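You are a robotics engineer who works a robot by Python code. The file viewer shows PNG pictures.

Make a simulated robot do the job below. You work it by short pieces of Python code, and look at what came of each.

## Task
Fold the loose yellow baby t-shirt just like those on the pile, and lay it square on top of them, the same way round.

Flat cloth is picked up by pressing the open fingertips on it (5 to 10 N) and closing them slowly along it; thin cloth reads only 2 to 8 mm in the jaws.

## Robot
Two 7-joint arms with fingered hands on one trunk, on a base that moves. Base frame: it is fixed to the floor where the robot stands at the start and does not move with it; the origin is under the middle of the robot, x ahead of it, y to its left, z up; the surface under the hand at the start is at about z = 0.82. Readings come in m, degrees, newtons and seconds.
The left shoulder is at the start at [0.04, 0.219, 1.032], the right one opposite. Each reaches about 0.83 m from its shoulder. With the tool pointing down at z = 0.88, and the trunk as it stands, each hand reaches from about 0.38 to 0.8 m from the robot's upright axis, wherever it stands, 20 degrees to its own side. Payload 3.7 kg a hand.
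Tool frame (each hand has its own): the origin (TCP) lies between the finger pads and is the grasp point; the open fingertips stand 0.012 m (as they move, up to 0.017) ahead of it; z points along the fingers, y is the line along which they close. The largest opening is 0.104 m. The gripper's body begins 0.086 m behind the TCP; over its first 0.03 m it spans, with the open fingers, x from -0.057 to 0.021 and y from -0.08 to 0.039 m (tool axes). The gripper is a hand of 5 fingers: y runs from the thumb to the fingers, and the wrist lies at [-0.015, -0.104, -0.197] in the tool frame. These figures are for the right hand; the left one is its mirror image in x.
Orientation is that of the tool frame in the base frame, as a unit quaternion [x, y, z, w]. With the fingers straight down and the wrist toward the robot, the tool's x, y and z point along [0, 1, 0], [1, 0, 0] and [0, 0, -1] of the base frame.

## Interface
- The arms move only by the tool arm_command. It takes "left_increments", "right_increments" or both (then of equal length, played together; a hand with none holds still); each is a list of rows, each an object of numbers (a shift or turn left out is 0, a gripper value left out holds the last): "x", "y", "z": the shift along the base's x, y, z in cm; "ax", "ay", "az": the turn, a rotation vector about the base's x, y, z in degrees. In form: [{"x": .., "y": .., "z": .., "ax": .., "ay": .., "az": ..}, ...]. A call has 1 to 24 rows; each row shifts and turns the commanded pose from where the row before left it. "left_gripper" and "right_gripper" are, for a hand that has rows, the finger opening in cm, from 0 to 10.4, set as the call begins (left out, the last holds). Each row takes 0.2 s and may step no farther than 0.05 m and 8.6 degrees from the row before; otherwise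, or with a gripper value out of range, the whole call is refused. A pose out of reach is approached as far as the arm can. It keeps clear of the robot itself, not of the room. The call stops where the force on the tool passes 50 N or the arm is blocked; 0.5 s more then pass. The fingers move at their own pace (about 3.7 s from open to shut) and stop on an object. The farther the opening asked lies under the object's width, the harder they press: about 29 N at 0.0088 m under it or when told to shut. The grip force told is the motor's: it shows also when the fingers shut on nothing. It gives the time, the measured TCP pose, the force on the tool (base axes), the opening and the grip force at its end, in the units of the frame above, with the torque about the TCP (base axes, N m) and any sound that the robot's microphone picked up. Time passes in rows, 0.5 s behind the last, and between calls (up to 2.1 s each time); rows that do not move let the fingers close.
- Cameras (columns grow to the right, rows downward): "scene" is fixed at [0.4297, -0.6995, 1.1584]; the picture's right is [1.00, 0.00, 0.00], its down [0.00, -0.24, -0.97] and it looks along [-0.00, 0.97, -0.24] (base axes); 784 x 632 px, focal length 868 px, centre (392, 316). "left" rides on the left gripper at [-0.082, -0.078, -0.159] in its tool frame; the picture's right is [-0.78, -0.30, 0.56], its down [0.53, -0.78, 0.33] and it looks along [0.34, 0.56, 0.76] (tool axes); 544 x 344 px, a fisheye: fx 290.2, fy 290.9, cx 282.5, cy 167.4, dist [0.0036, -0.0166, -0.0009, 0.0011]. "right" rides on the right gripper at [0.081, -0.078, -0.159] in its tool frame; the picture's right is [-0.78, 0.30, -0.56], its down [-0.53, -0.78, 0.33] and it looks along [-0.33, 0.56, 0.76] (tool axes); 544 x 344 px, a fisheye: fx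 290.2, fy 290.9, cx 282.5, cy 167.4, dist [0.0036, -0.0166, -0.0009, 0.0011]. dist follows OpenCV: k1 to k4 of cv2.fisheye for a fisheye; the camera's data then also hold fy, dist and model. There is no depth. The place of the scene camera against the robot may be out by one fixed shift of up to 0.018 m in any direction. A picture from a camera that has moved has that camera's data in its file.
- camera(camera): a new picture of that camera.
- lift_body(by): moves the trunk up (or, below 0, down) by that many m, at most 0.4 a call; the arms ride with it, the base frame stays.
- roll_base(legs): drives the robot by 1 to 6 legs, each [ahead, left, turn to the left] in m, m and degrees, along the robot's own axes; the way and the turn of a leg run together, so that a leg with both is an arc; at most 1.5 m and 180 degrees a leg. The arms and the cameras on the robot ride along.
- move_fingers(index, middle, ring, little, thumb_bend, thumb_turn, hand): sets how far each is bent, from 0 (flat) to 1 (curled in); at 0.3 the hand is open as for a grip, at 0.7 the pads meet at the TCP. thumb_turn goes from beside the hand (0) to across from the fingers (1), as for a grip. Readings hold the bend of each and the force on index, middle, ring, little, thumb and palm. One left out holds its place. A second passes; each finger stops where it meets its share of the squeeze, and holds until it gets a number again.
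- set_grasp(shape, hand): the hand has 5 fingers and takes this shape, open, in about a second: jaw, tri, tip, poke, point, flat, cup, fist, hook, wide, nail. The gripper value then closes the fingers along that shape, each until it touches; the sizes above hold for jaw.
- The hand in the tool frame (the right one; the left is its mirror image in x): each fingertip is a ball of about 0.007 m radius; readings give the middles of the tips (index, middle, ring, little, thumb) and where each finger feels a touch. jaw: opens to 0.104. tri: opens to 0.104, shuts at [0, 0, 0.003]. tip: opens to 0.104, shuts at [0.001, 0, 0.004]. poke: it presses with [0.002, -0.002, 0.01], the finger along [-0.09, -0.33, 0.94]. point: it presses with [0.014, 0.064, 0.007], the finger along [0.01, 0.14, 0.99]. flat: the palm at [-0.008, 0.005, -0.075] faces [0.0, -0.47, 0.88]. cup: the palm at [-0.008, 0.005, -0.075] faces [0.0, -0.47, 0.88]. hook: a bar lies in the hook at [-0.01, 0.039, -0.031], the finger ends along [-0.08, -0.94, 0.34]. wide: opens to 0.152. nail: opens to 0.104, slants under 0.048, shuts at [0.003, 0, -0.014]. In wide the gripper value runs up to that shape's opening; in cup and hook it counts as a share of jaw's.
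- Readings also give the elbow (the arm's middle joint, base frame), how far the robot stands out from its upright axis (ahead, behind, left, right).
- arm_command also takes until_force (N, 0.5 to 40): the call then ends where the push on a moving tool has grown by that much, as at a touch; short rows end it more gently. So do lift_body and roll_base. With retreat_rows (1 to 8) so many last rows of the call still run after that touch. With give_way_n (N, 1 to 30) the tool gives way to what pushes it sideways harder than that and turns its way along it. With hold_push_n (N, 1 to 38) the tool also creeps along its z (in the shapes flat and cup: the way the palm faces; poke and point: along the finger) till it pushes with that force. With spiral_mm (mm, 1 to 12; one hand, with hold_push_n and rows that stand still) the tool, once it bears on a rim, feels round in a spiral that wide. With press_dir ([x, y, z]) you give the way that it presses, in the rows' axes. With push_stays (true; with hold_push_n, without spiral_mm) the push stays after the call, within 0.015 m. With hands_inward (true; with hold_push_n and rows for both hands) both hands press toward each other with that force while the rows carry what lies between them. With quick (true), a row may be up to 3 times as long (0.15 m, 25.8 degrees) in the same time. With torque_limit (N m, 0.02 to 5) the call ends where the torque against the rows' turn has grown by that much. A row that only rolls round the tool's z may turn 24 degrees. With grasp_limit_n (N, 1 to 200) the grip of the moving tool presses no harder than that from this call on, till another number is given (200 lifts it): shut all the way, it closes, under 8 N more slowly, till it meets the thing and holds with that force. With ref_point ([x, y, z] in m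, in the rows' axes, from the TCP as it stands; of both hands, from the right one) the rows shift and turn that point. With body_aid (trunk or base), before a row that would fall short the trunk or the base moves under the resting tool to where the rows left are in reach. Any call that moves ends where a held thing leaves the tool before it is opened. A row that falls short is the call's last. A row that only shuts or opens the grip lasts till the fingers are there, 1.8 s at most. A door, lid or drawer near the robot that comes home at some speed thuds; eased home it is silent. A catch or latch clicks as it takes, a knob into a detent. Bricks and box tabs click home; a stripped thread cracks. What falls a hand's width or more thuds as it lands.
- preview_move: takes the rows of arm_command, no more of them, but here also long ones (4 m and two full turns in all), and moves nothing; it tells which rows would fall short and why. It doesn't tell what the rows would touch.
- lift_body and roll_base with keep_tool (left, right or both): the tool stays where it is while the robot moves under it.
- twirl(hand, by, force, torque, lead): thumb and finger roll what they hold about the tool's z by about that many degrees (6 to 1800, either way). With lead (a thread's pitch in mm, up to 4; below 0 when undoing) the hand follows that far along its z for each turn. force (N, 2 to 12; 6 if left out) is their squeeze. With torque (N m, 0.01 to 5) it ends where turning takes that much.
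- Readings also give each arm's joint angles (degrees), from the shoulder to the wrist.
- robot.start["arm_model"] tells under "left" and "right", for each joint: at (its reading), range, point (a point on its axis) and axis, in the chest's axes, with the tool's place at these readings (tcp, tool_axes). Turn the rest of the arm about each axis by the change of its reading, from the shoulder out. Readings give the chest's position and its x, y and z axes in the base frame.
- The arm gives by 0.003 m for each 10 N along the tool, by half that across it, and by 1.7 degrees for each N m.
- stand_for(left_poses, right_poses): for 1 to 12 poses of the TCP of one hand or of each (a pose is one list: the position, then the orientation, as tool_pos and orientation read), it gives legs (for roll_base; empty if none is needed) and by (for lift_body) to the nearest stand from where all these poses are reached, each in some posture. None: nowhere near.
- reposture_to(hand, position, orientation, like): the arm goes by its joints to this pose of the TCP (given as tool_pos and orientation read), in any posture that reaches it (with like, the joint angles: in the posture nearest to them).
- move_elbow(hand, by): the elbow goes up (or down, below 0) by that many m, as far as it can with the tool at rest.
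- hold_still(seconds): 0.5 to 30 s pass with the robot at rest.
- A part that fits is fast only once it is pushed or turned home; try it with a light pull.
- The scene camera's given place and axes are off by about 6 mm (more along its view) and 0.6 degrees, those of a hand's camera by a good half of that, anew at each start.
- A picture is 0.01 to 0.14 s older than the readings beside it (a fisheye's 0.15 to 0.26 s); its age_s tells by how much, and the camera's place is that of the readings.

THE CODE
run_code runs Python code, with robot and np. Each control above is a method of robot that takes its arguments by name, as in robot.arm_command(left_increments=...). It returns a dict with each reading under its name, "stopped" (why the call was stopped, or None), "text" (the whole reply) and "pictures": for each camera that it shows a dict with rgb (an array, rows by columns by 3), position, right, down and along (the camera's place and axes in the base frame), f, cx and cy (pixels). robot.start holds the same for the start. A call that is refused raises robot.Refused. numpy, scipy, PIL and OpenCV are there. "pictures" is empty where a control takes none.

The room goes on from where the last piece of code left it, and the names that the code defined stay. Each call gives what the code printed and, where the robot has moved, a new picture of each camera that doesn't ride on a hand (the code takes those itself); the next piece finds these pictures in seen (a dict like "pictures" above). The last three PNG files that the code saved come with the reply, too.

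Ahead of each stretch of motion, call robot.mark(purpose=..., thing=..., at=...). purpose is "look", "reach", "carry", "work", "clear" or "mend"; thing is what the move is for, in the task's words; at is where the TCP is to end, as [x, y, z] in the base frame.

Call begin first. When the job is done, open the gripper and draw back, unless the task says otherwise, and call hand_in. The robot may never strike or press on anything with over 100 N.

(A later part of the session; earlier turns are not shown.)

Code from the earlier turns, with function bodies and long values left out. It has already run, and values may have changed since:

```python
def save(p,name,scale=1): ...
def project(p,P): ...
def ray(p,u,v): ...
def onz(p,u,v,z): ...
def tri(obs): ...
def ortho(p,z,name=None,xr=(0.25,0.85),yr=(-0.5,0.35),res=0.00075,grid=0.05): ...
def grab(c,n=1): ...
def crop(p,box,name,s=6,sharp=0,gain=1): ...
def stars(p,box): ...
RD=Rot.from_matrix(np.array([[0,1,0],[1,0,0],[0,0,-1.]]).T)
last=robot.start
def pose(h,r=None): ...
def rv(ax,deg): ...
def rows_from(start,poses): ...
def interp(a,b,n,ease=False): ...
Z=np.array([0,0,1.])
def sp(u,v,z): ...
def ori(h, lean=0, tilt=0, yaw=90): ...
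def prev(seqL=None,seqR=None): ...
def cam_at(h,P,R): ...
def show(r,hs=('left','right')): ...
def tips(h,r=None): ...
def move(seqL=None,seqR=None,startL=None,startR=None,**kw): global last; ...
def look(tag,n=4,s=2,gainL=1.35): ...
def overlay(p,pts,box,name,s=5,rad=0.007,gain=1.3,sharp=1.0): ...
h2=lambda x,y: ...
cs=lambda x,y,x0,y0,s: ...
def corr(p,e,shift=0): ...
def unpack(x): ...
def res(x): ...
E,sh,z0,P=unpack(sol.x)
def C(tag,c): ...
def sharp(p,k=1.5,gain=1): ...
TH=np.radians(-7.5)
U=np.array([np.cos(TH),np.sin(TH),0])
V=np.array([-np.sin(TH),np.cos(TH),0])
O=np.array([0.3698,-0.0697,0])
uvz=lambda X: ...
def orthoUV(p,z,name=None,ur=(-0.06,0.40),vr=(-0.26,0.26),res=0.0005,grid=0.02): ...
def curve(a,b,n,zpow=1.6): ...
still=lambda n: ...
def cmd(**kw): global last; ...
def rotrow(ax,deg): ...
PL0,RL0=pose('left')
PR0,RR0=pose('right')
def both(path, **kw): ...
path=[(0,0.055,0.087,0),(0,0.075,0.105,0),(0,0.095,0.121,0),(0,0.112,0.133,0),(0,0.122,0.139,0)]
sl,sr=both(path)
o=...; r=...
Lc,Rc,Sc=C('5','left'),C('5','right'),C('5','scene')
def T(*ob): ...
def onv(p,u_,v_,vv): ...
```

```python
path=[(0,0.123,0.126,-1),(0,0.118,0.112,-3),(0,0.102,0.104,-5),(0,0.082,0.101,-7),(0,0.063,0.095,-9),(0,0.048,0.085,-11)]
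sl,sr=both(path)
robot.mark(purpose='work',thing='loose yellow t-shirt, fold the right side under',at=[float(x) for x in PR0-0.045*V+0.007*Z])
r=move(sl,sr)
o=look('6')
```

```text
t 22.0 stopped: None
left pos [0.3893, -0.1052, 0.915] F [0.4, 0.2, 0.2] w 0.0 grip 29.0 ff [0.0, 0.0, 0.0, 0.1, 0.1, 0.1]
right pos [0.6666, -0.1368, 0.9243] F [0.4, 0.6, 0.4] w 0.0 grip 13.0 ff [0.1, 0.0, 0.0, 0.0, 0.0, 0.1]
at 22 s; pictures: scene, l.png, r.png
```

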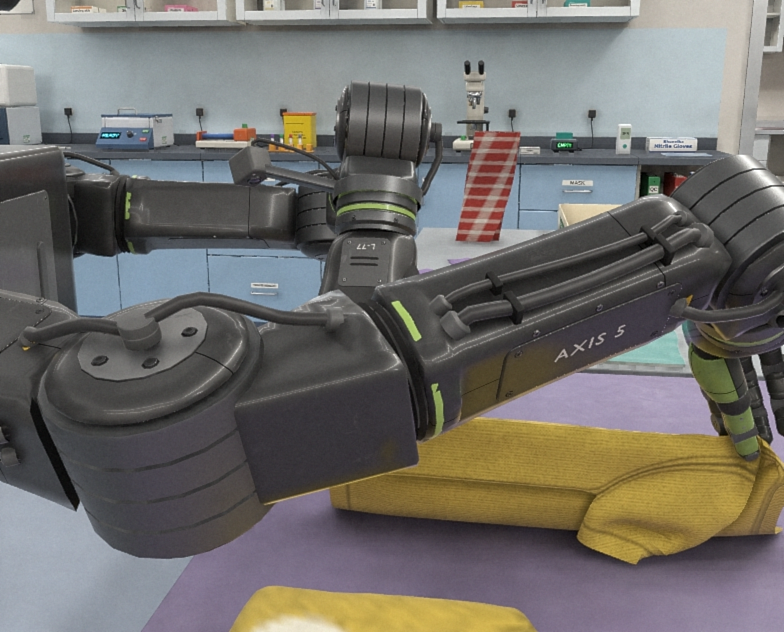

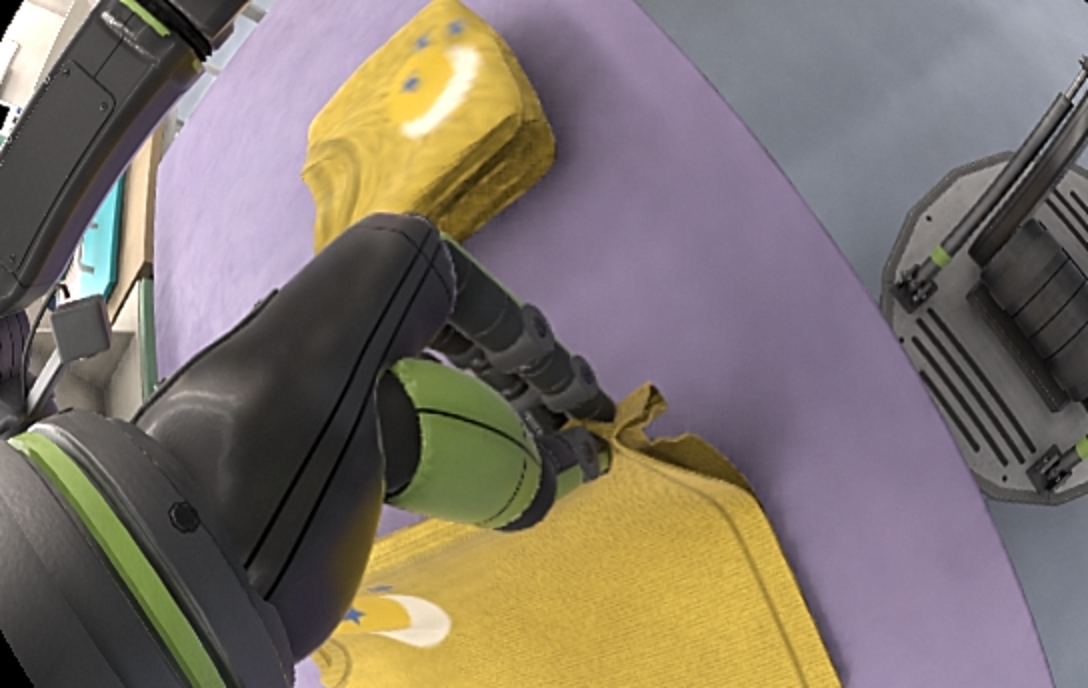

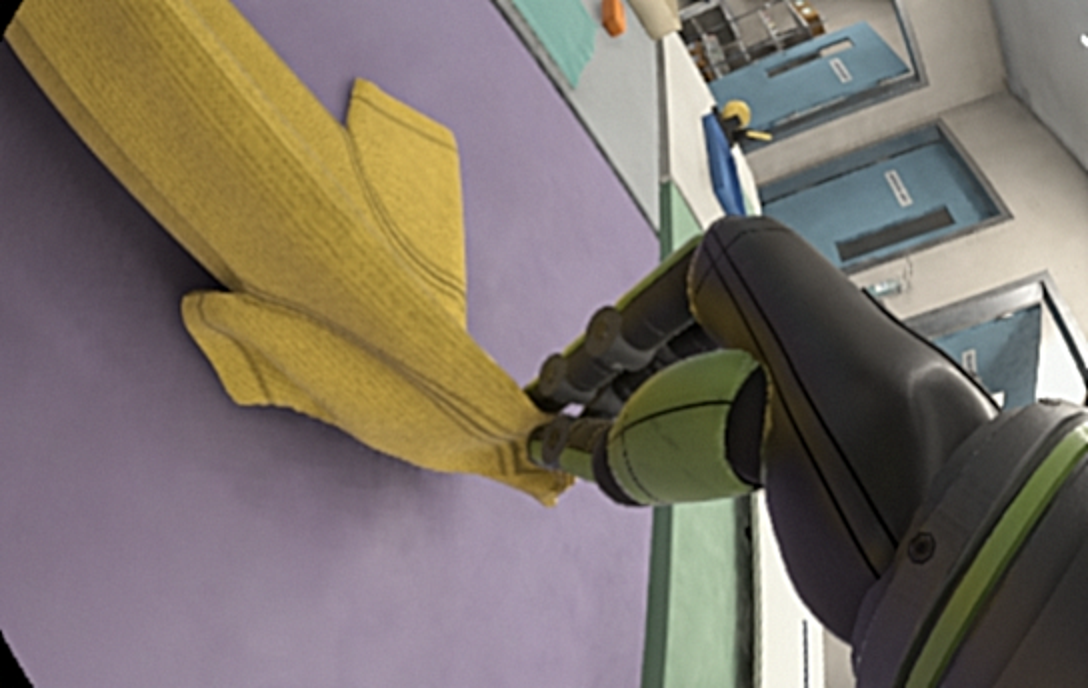

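```python
Lc,Rc,Sc=C('6','left'),C('6','right'),C('6','scene')
crop(Sc,(540,420,784,590),'a.png',5,0.5,1.2)
crop(Rc,(70,110,290,270),'b.png',6,1.5,1.3)
print('tip',T((Sc,634,563),(Rc,*h2(238,403))))
print('low',T((Sc,578,538),(Rc,*h2(183,298))))
print('armpit',T((Sc,596,494),(Rc,*h2(241,287))))
print(uvz(pose('left')[0]),uvz(pose('right')[0]))
print('left sleeve',uvz(onz(Rc,*h2(357,79),0.829)),uvz(onz(Rc,*h2(452,133),0.827)))
```

```text
tip (array([ 0.2326, -0.0367,  0.8229]), [[-0.8, 0.2], [0.7, 0.4]])
low (array([ 0.1922, -0.0219,  0.8319]), [[-2.0, -0.1], [1.4, 1.4]])
armpit (array([ 0.2021, -0.0281,  0.8712]), [[-2.4, 0.1], [2.1, 1.8]])
[ 0.024  -0.0327  0.915 ] [ 0.303  -0.0278  0.9243]
left sleeve [0.1881 0.1612 0.829 ] [0.2614 0.2081 0.827 ]
at 22 s; pictures: a.png, b.png
```

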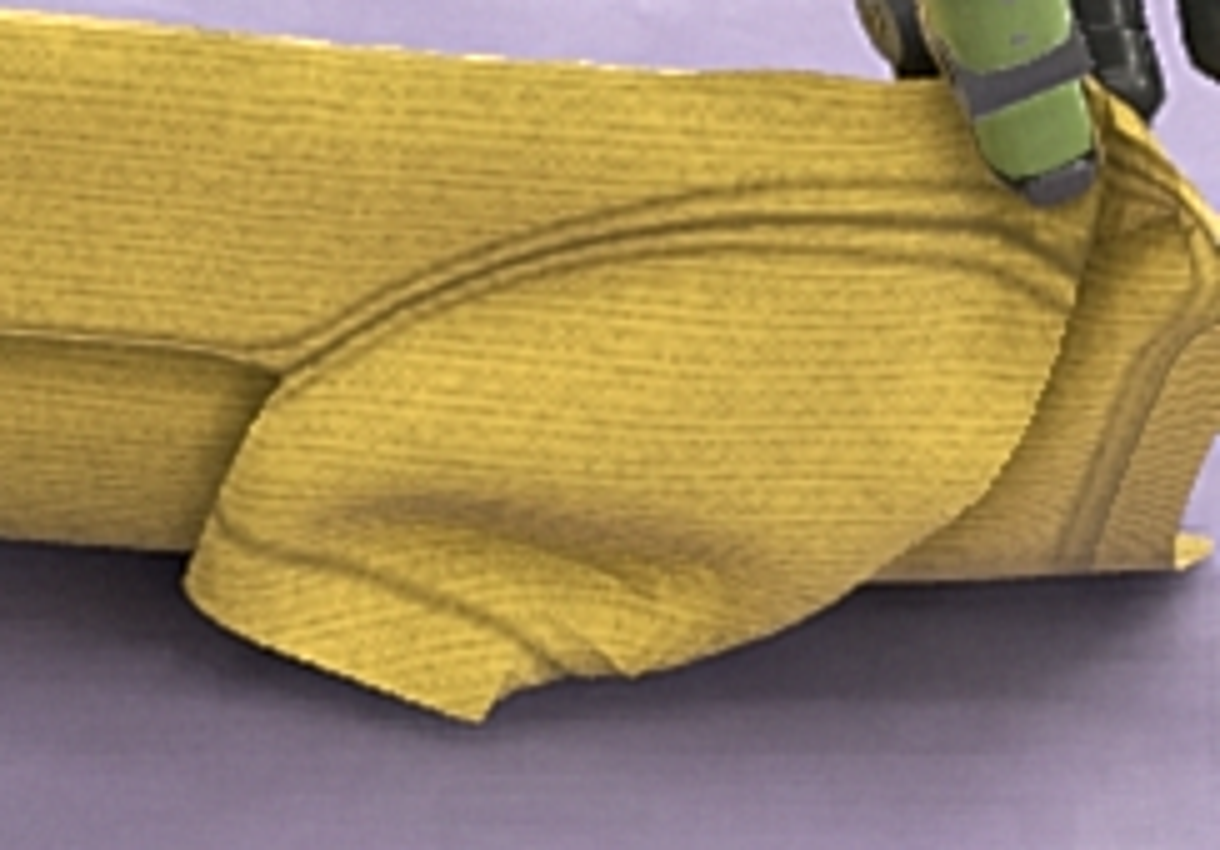

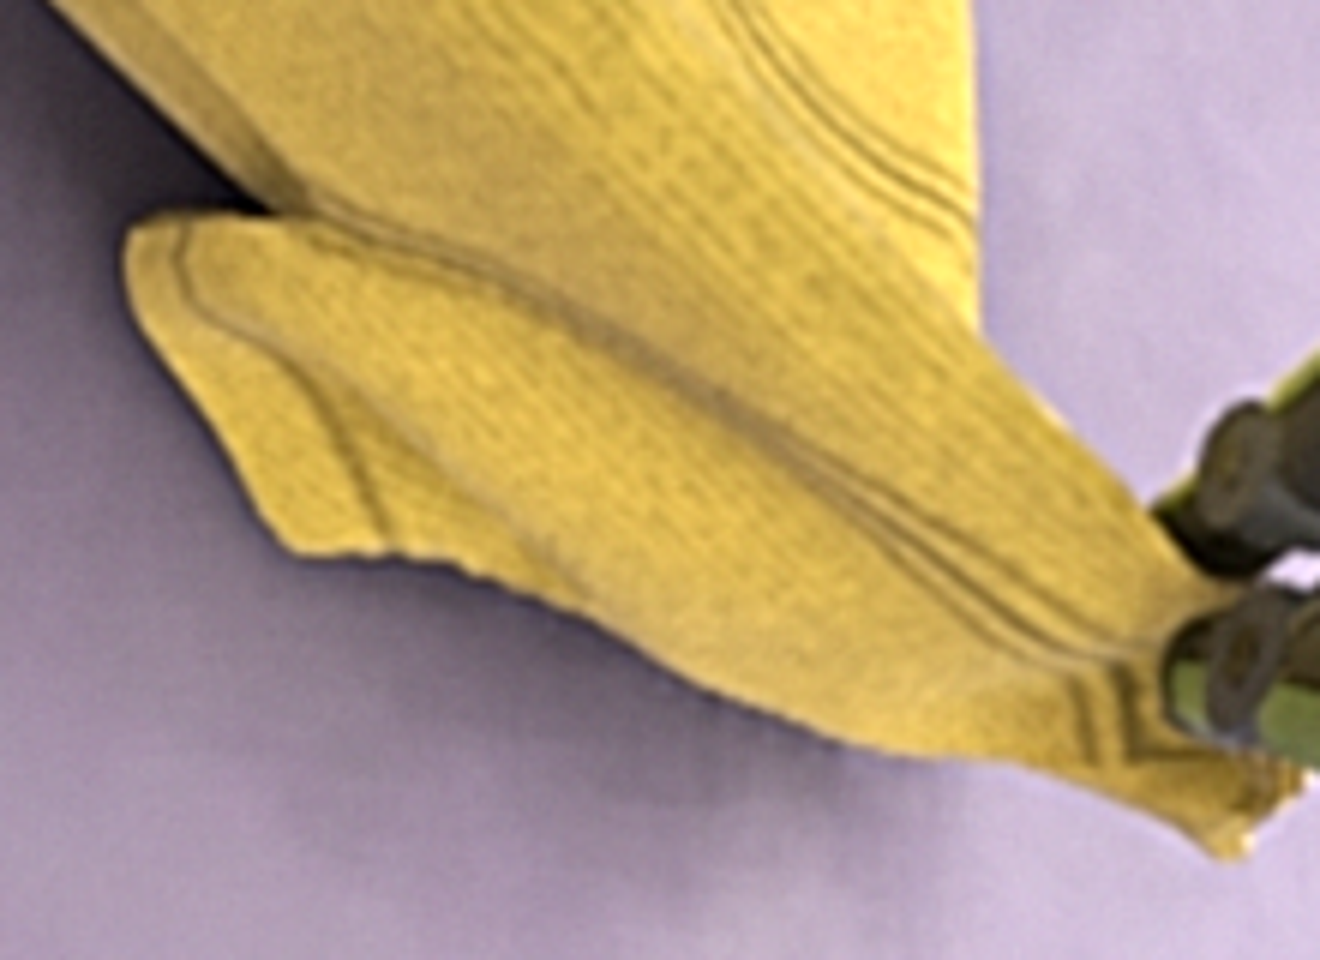

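```python
def both2(pl_,pr_):
    return both(pl_)[0],both(pr_)[1]
sl,sr=both2([(0,0.038,0.086,-11),(0,0.027,0.085,-11),(0,0.018,0.080,-11)],[(0,0.035,0.087,-12),(0,0.019,0.086,-13),(0,0.006,0.081,-14)])
r=move(sl,sr)
o=look('7')
crop(o['scene'],(540,420,784,610),'a.png',5,0.5,1.2)
```

```text
t 23.6 stopped: None
left pos [0.3853, -0.1334, 0.9111] F [0.2, -0.3, 0.2] w 0.0 grip 29.4 ff [0.0, 0.2, 0.0, 0.0, 0.0, 0.1]
right pos [0.6608, -0.1771, 0.9195] F [0.1, 0.2, 0.4] w 0.0 grip 13.2 ff [0.0, 0.0, 0.0, 0.0, 0.0, 0.0]
at 24 s; pictures: scene, l.png, r.png, a.png
```

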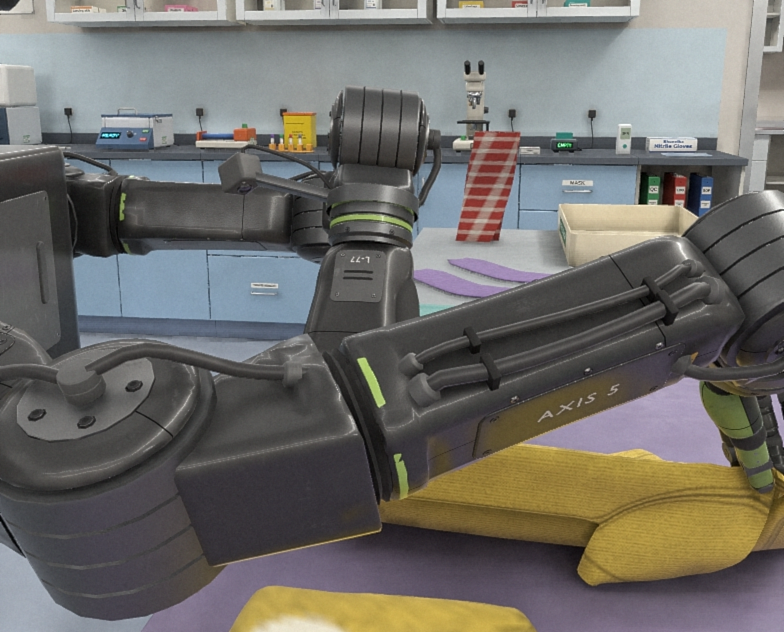

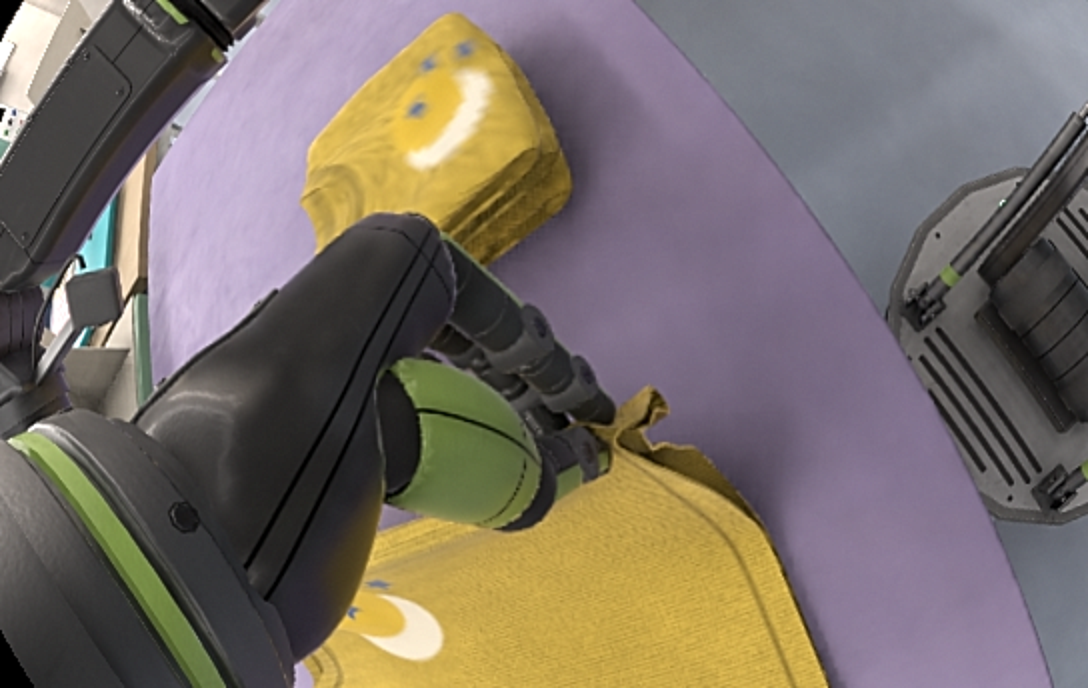

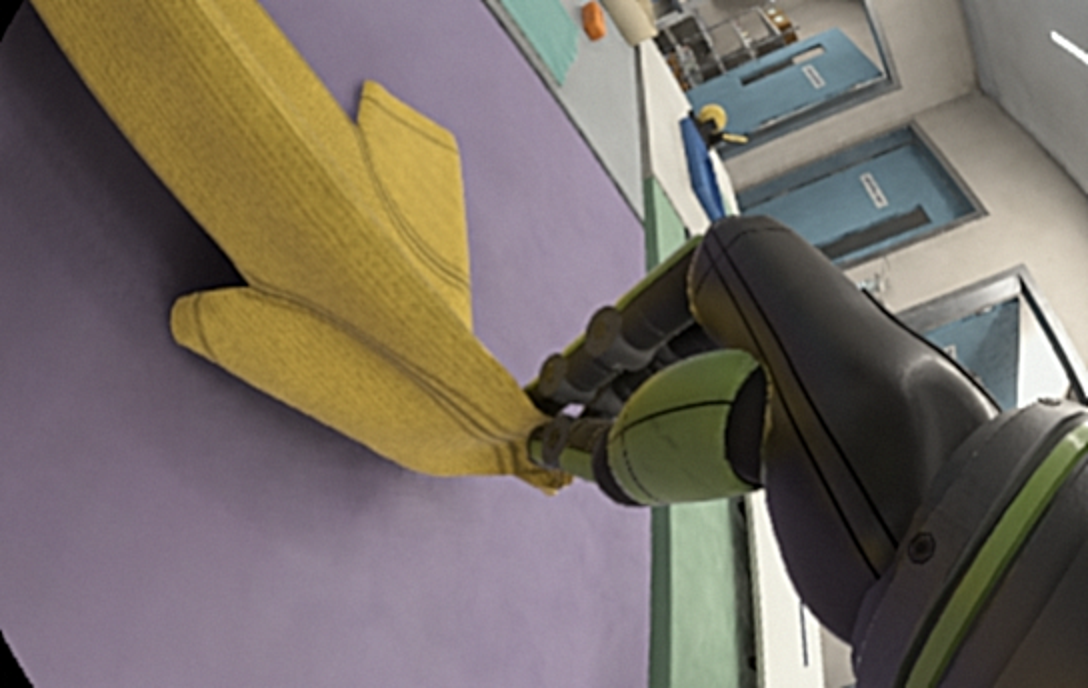

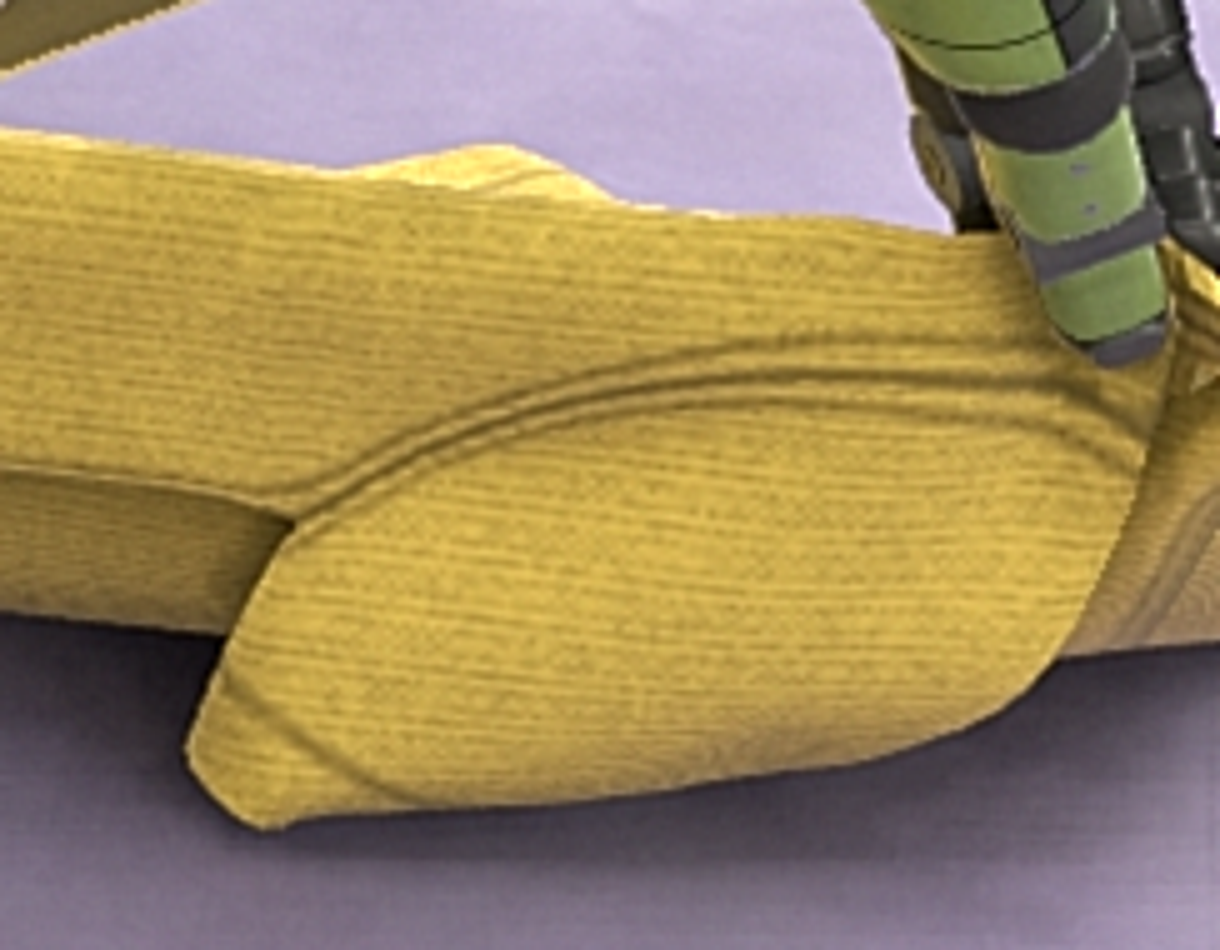

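```python
sl,sr=both2([(0,0.010,0.066,-11),(0,0.003,0.050,-11),(0,-0.004,0.036,-11),(0,-0.018,0.027,-11),(0,-0.031,0.017,-11),(0,-0.041,0.007,-11)],
            [(0,-0.010,0.070,-16),(-0.0005,-0.022,0.054,-18),(-0.001,-0.033,0.038,-20),(-0.001,-0.046,0.027,-22),(-0.001,-0.058,0.016,-24),(-0.001,-0.067,0.006,-25)])
r=prev(sl,sr)
robot.mark(purpose='work',thing='loose yellow t-shirt, fold the right side under',at=[float(x) for x in sr[-1][0]])
r=move(sl,sr)
o=look('8')
```

```text
every row is in reach
left fingertips at the last pose, as now bent (base frame): [[0.371, -0.195, 0.832], [0.388, -0.197, 0.833], [0.405, -0.197, 0.838], [0.419, -0.203, 0.849], [0.38, -0.185, 0.837]]
right fingertips at the last pose, as now bent (base frame): [[0.643, -0.24, 0.84], [0.661, -0.248, 0.846], [0.675, -0.256, 0.854], [0.683, -0.263, 0.869], [0.649, -0.252, 0.839]]
t 25.3 stopped: None
left pos [0.3773, -0.1939, 0.8388] F [0.6, 0.3, 0.3] w 0.0 grip 29.6 ff [0.1, 0.1, 0.0, 0.0, 0.0, 0.0]
right pos [0.6493, -0.2483, 0.8458] F [0.8, 0.1, 0.9] w 0.0 grip 13.7 ff [0.1, 0.0, 0.0, 0.1, 0.1, 0.1]
at 25 s; pictures: scene, l.png, r.png
```

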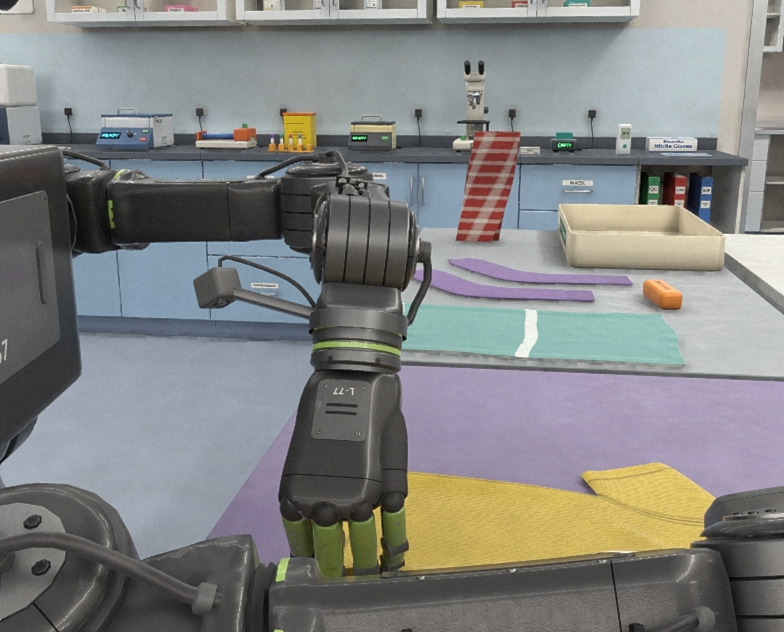

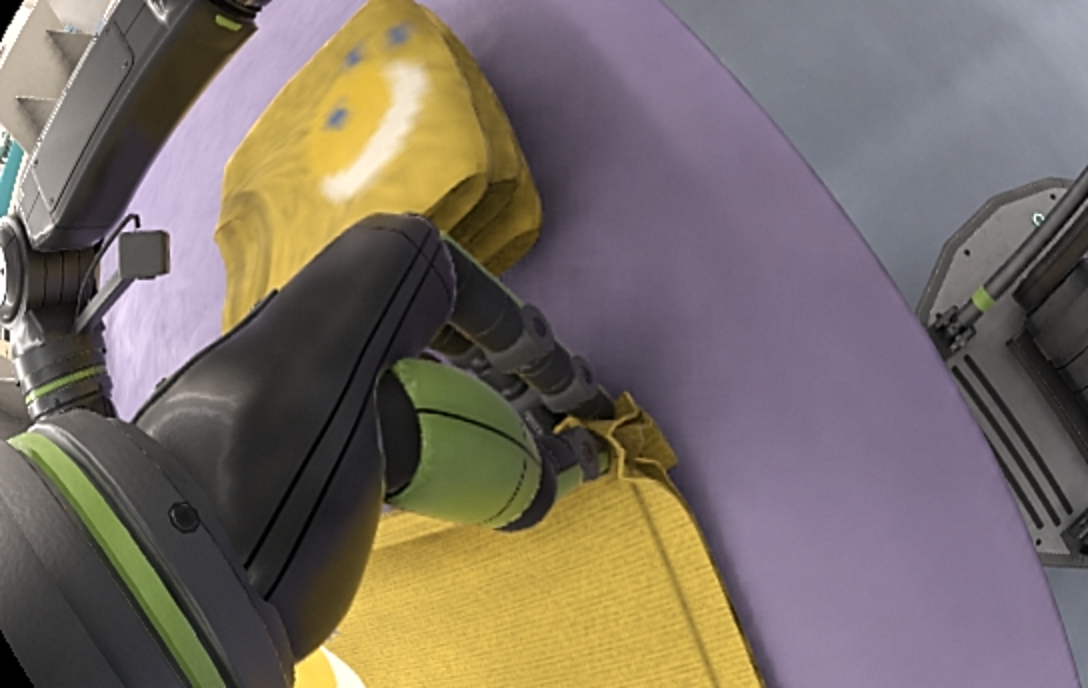

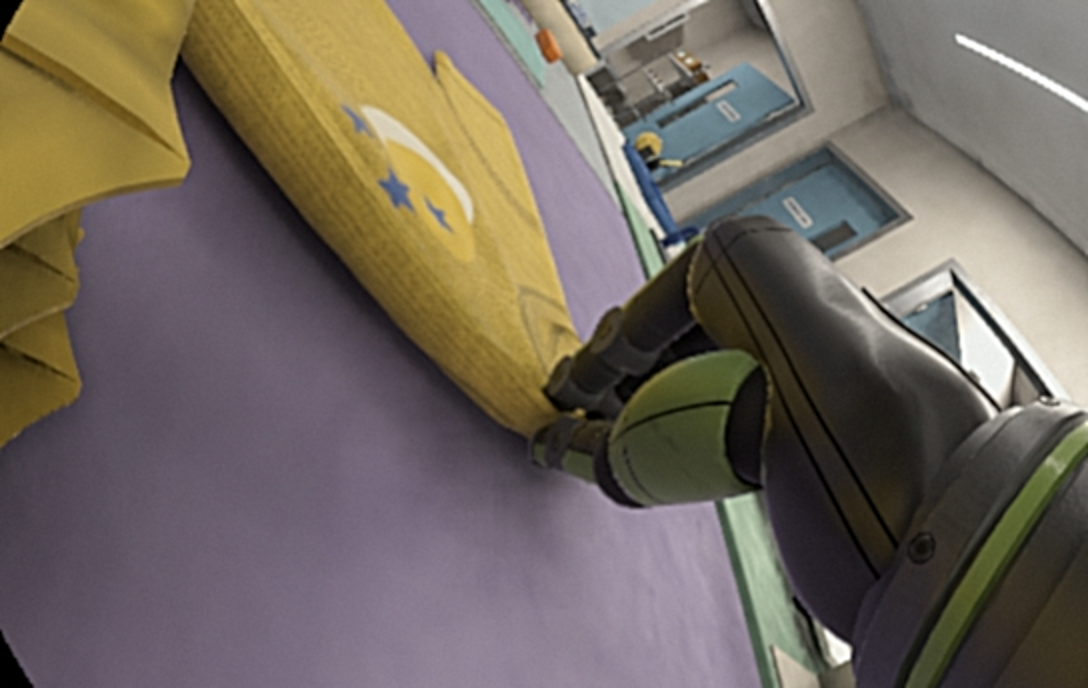

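```python
print(last['right_elbow'],last['left_elbow'],o['right']['position'],uvz(o['right']['position']))
Pp,Rr=pose('right');print('wrist',Pp+Rr.apply([-0.015,-0.104,-0.197]))
crop(grab('left',8),(265,175,365,275),'a.png',10,0.8,1.5)
crop(o['right'],(60,0,330,260),'b.png',4,1.5,1.5)
Lc=C('8','left')
print([np.round(project(Lc,P[n]),1) for n in('p1','p2','p3')],stars(Lc,(160,5,210,70)))
```

```text
[0.278, -0.4152, 0.953] [0.352, 0.1579, 1.0451] [ 0.5033 -0.356   0.9171] [ 0.1697 -0.2664  0.9171]
wrist [ 0.57294194 -0.41907622  0.96768081]
[array([169.2,  59.7]), array([177.4,  29. ]), array([199.7,  18.8])] [(np.float64(166.0), np.float64(10.94), np.int32(224)), (np.float64(199.75), np.float64(16.12), np.int32(220)), (np.float64(176.24), np.float64(28.07), np.int32(108)), (np.float64(200.5), np.float64(51.12), np.int32(591)), (np.float64(168.02), np.float64(58.55), np.int32(98))]
at 25 s; pictures: a.png, b.png
```

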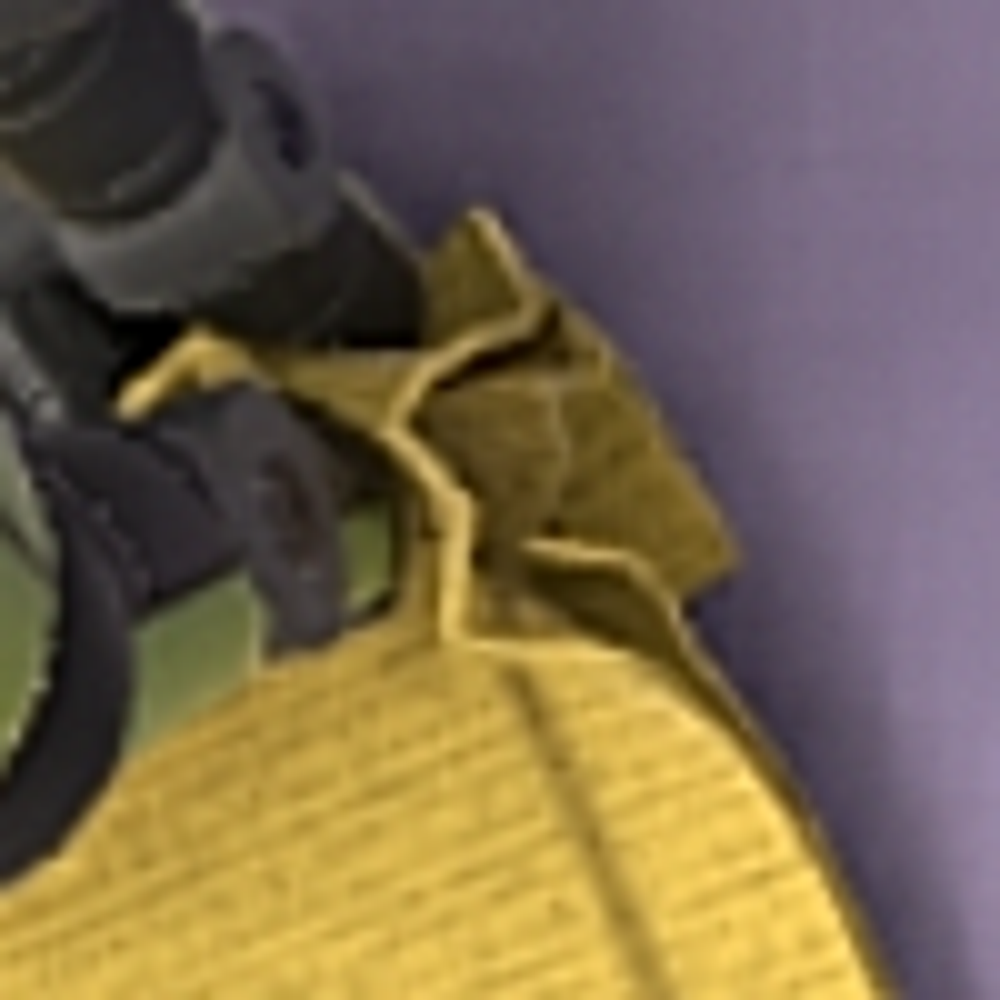

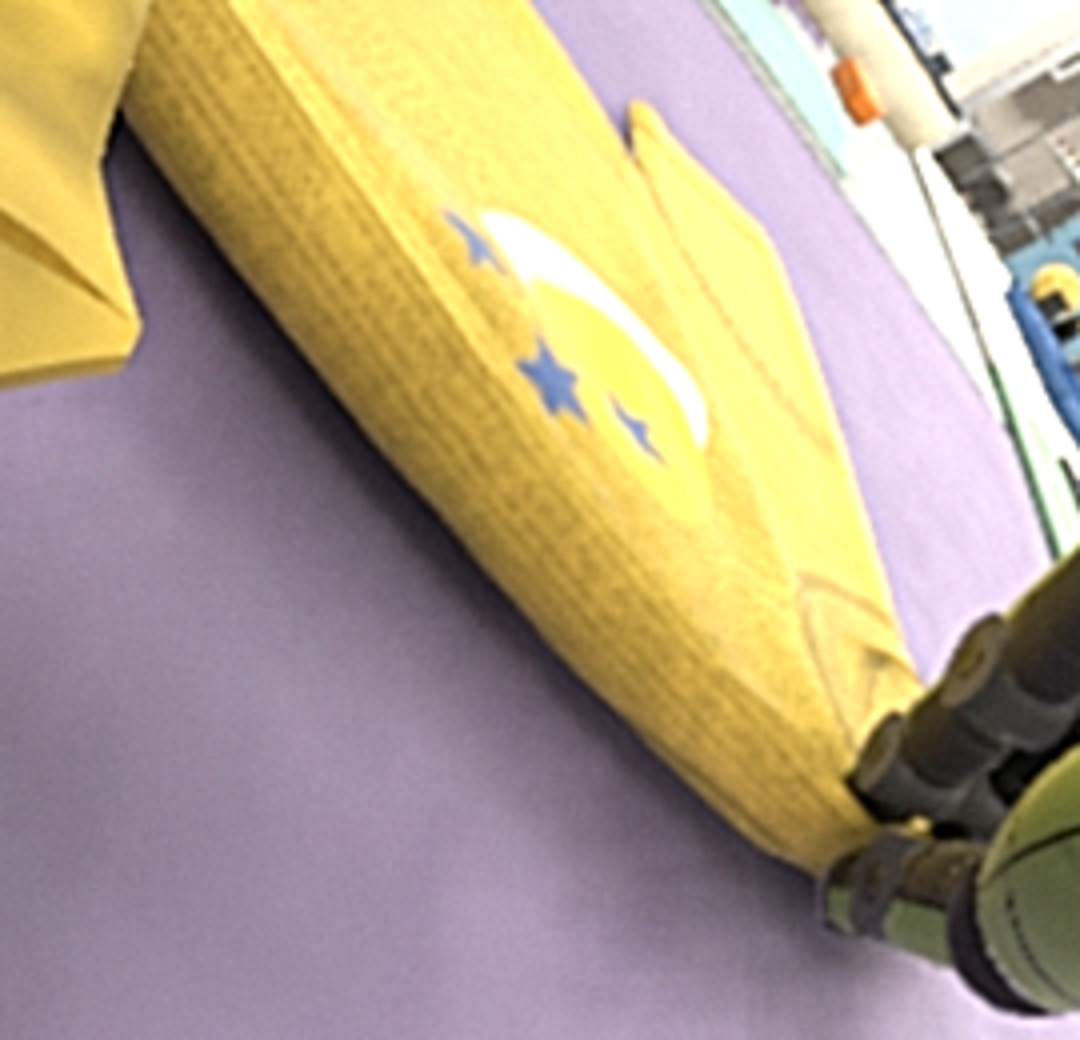

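```python
PL,RL=pose('left');PR,RR=pose('right')
robot.mark(purpose='clear',thing='loose yellow t-shirt, right fold',at=[float(x) for x in PR+0.05*Z-0.008*V])
sl=[(PL+a*V+c*Z,RL) for a,c in[(0,0.0),(-0.001,0.001),(-0.002,0.002),(-0.003,0.005),(-0.004,0.014),(-0.004,0.03),(-0.002,0.048)]]
sr=[(PR+a*V+c*Z,RR) for a,c in[(-0.001,0.001),(-0.003,0.002),(-0.005,0.003),(-0.007,0.006),(-0.010,0.015),(-0.011,0.031),(-0.008,0.05)]]
TH2=TH-np.radians(4)
def ori2(h,th,lean=0,tilt=0,yaw=90):
    u=np.array([np.cos(th),np.sin(th),0]);v=np.array([-np.sin(th),np.cos(th),0])
    return rv(u,-tilt)*rv(v,-lean)*rv(Z,(yaw if h=='right' else -yaw)+np.degrees(th))*RD
r=move(sl,sr,left_gripper=2.0,right_gripper=2.0)
o=look('9')
```

```text
t 27.2 stopped: None
left pos [0.3772, -0.1955, 0.8865] F [0.3, 0.3, 0.2] w 0.0192 grip 0.0 ff [0.0, 0.0, 0.0, 0.0, 0.0, 0.0]
right pos [0.6482, -0.2564, 0.8953] F [0.8, -0.1, 0.3] w 0.0208 grip 0.2 ff [0.0, 0.1, 0.1, 0.0, 0.1, 0.0]
at 27 s; pictures: scene, l.png, r.png
```

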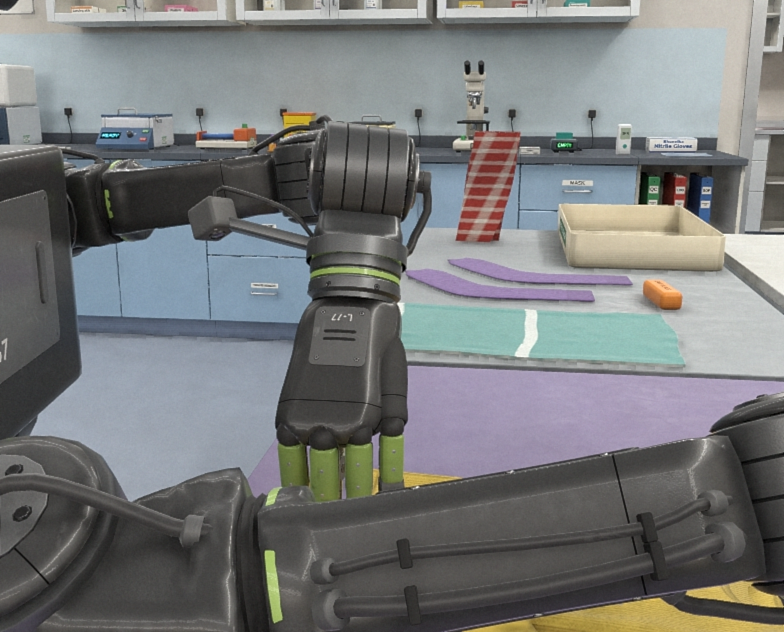

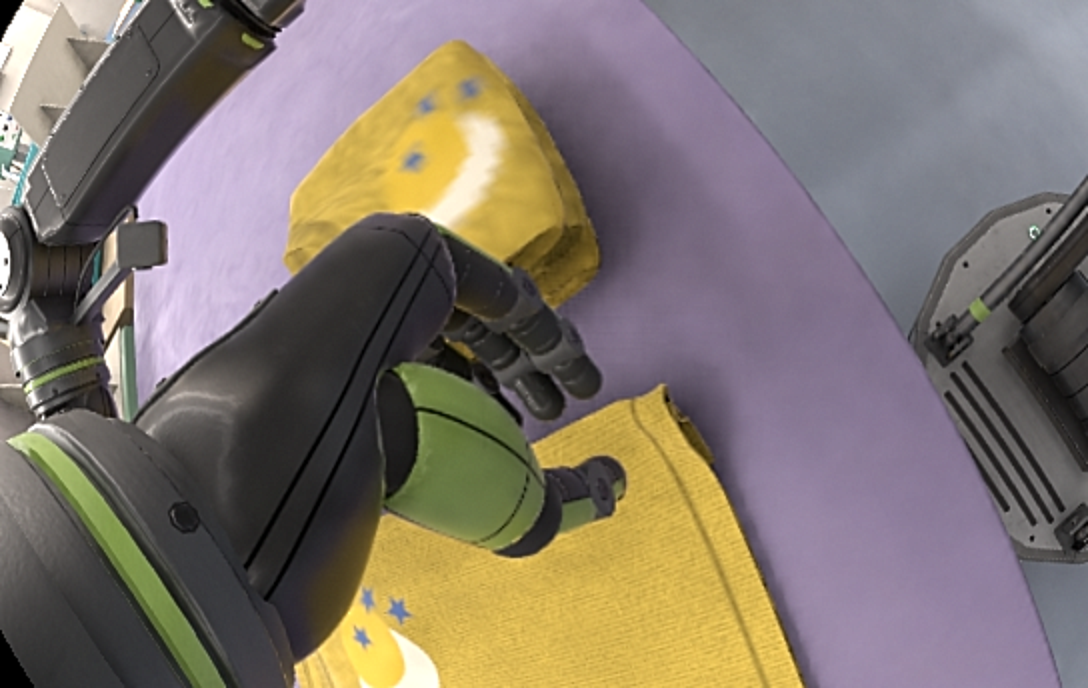

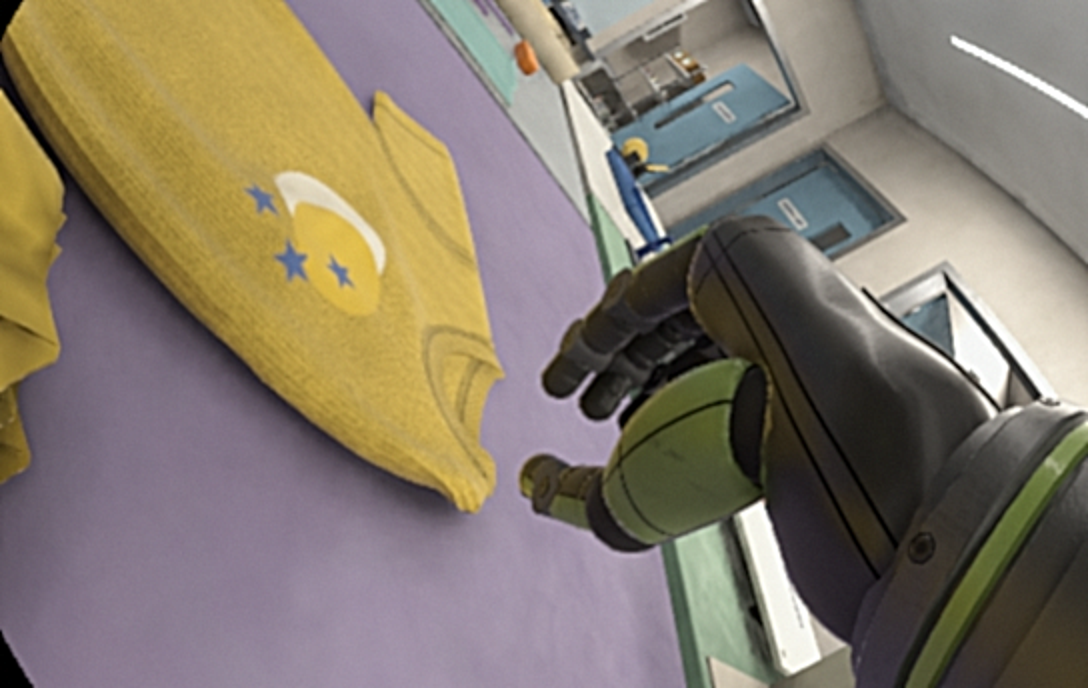

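```python
tL=(sp(0.028,0.020,0.905),ori2('left',TH2,0,-1));tR=(sp(0.305,-0.012,0.905),ori2('right',TH2,20,-1.5))
def arc(a,b,n,h):
    out=interp(a,b,n,True);return [(p+Z*h*np.sin(np.pi*(i+1)/n),r) for i,(p,r) in enumerate(out)]
robot.mark(purpose='reach',thing='loose yellow t-shirt, left fold line',at=[float(x) for x in sp(0.305,0.008,0.838)])
r=move(arc(pose('left'),tL,7,0.015),arc(pose('right'),tR,7,0.015),left_gripper=4.0,right_gripper=4.0)
o=look('10')
orthoUV(sharp(C('10','right')),0.829,'a.png')
orthoUV(sharp(C('10','left'),0.6,1.3),0.829,'b.png')
orthoUV(sharp(C('10','scene'),0.3),0.829,'c.png')
```

```text
t 29.2 stopped: None
left pos [0.4003, -0.0535, 0.905] F [0.2, -0.1, 0.0] w 0.0372 grip 0.2 ff [0.0, 0.0, 0.1, 0.0, 0.1, 0.0]
right pos [0.6707, -0.1217, 0.9056] F [0.2, 0.3, 0.4] w 0.0398 grip 0.1 ff [0.0, 0.0, 0.1, 0.0, 0.1, 0.0]
at 29 s; pictures: scene, a.png, b.png, c.png
```

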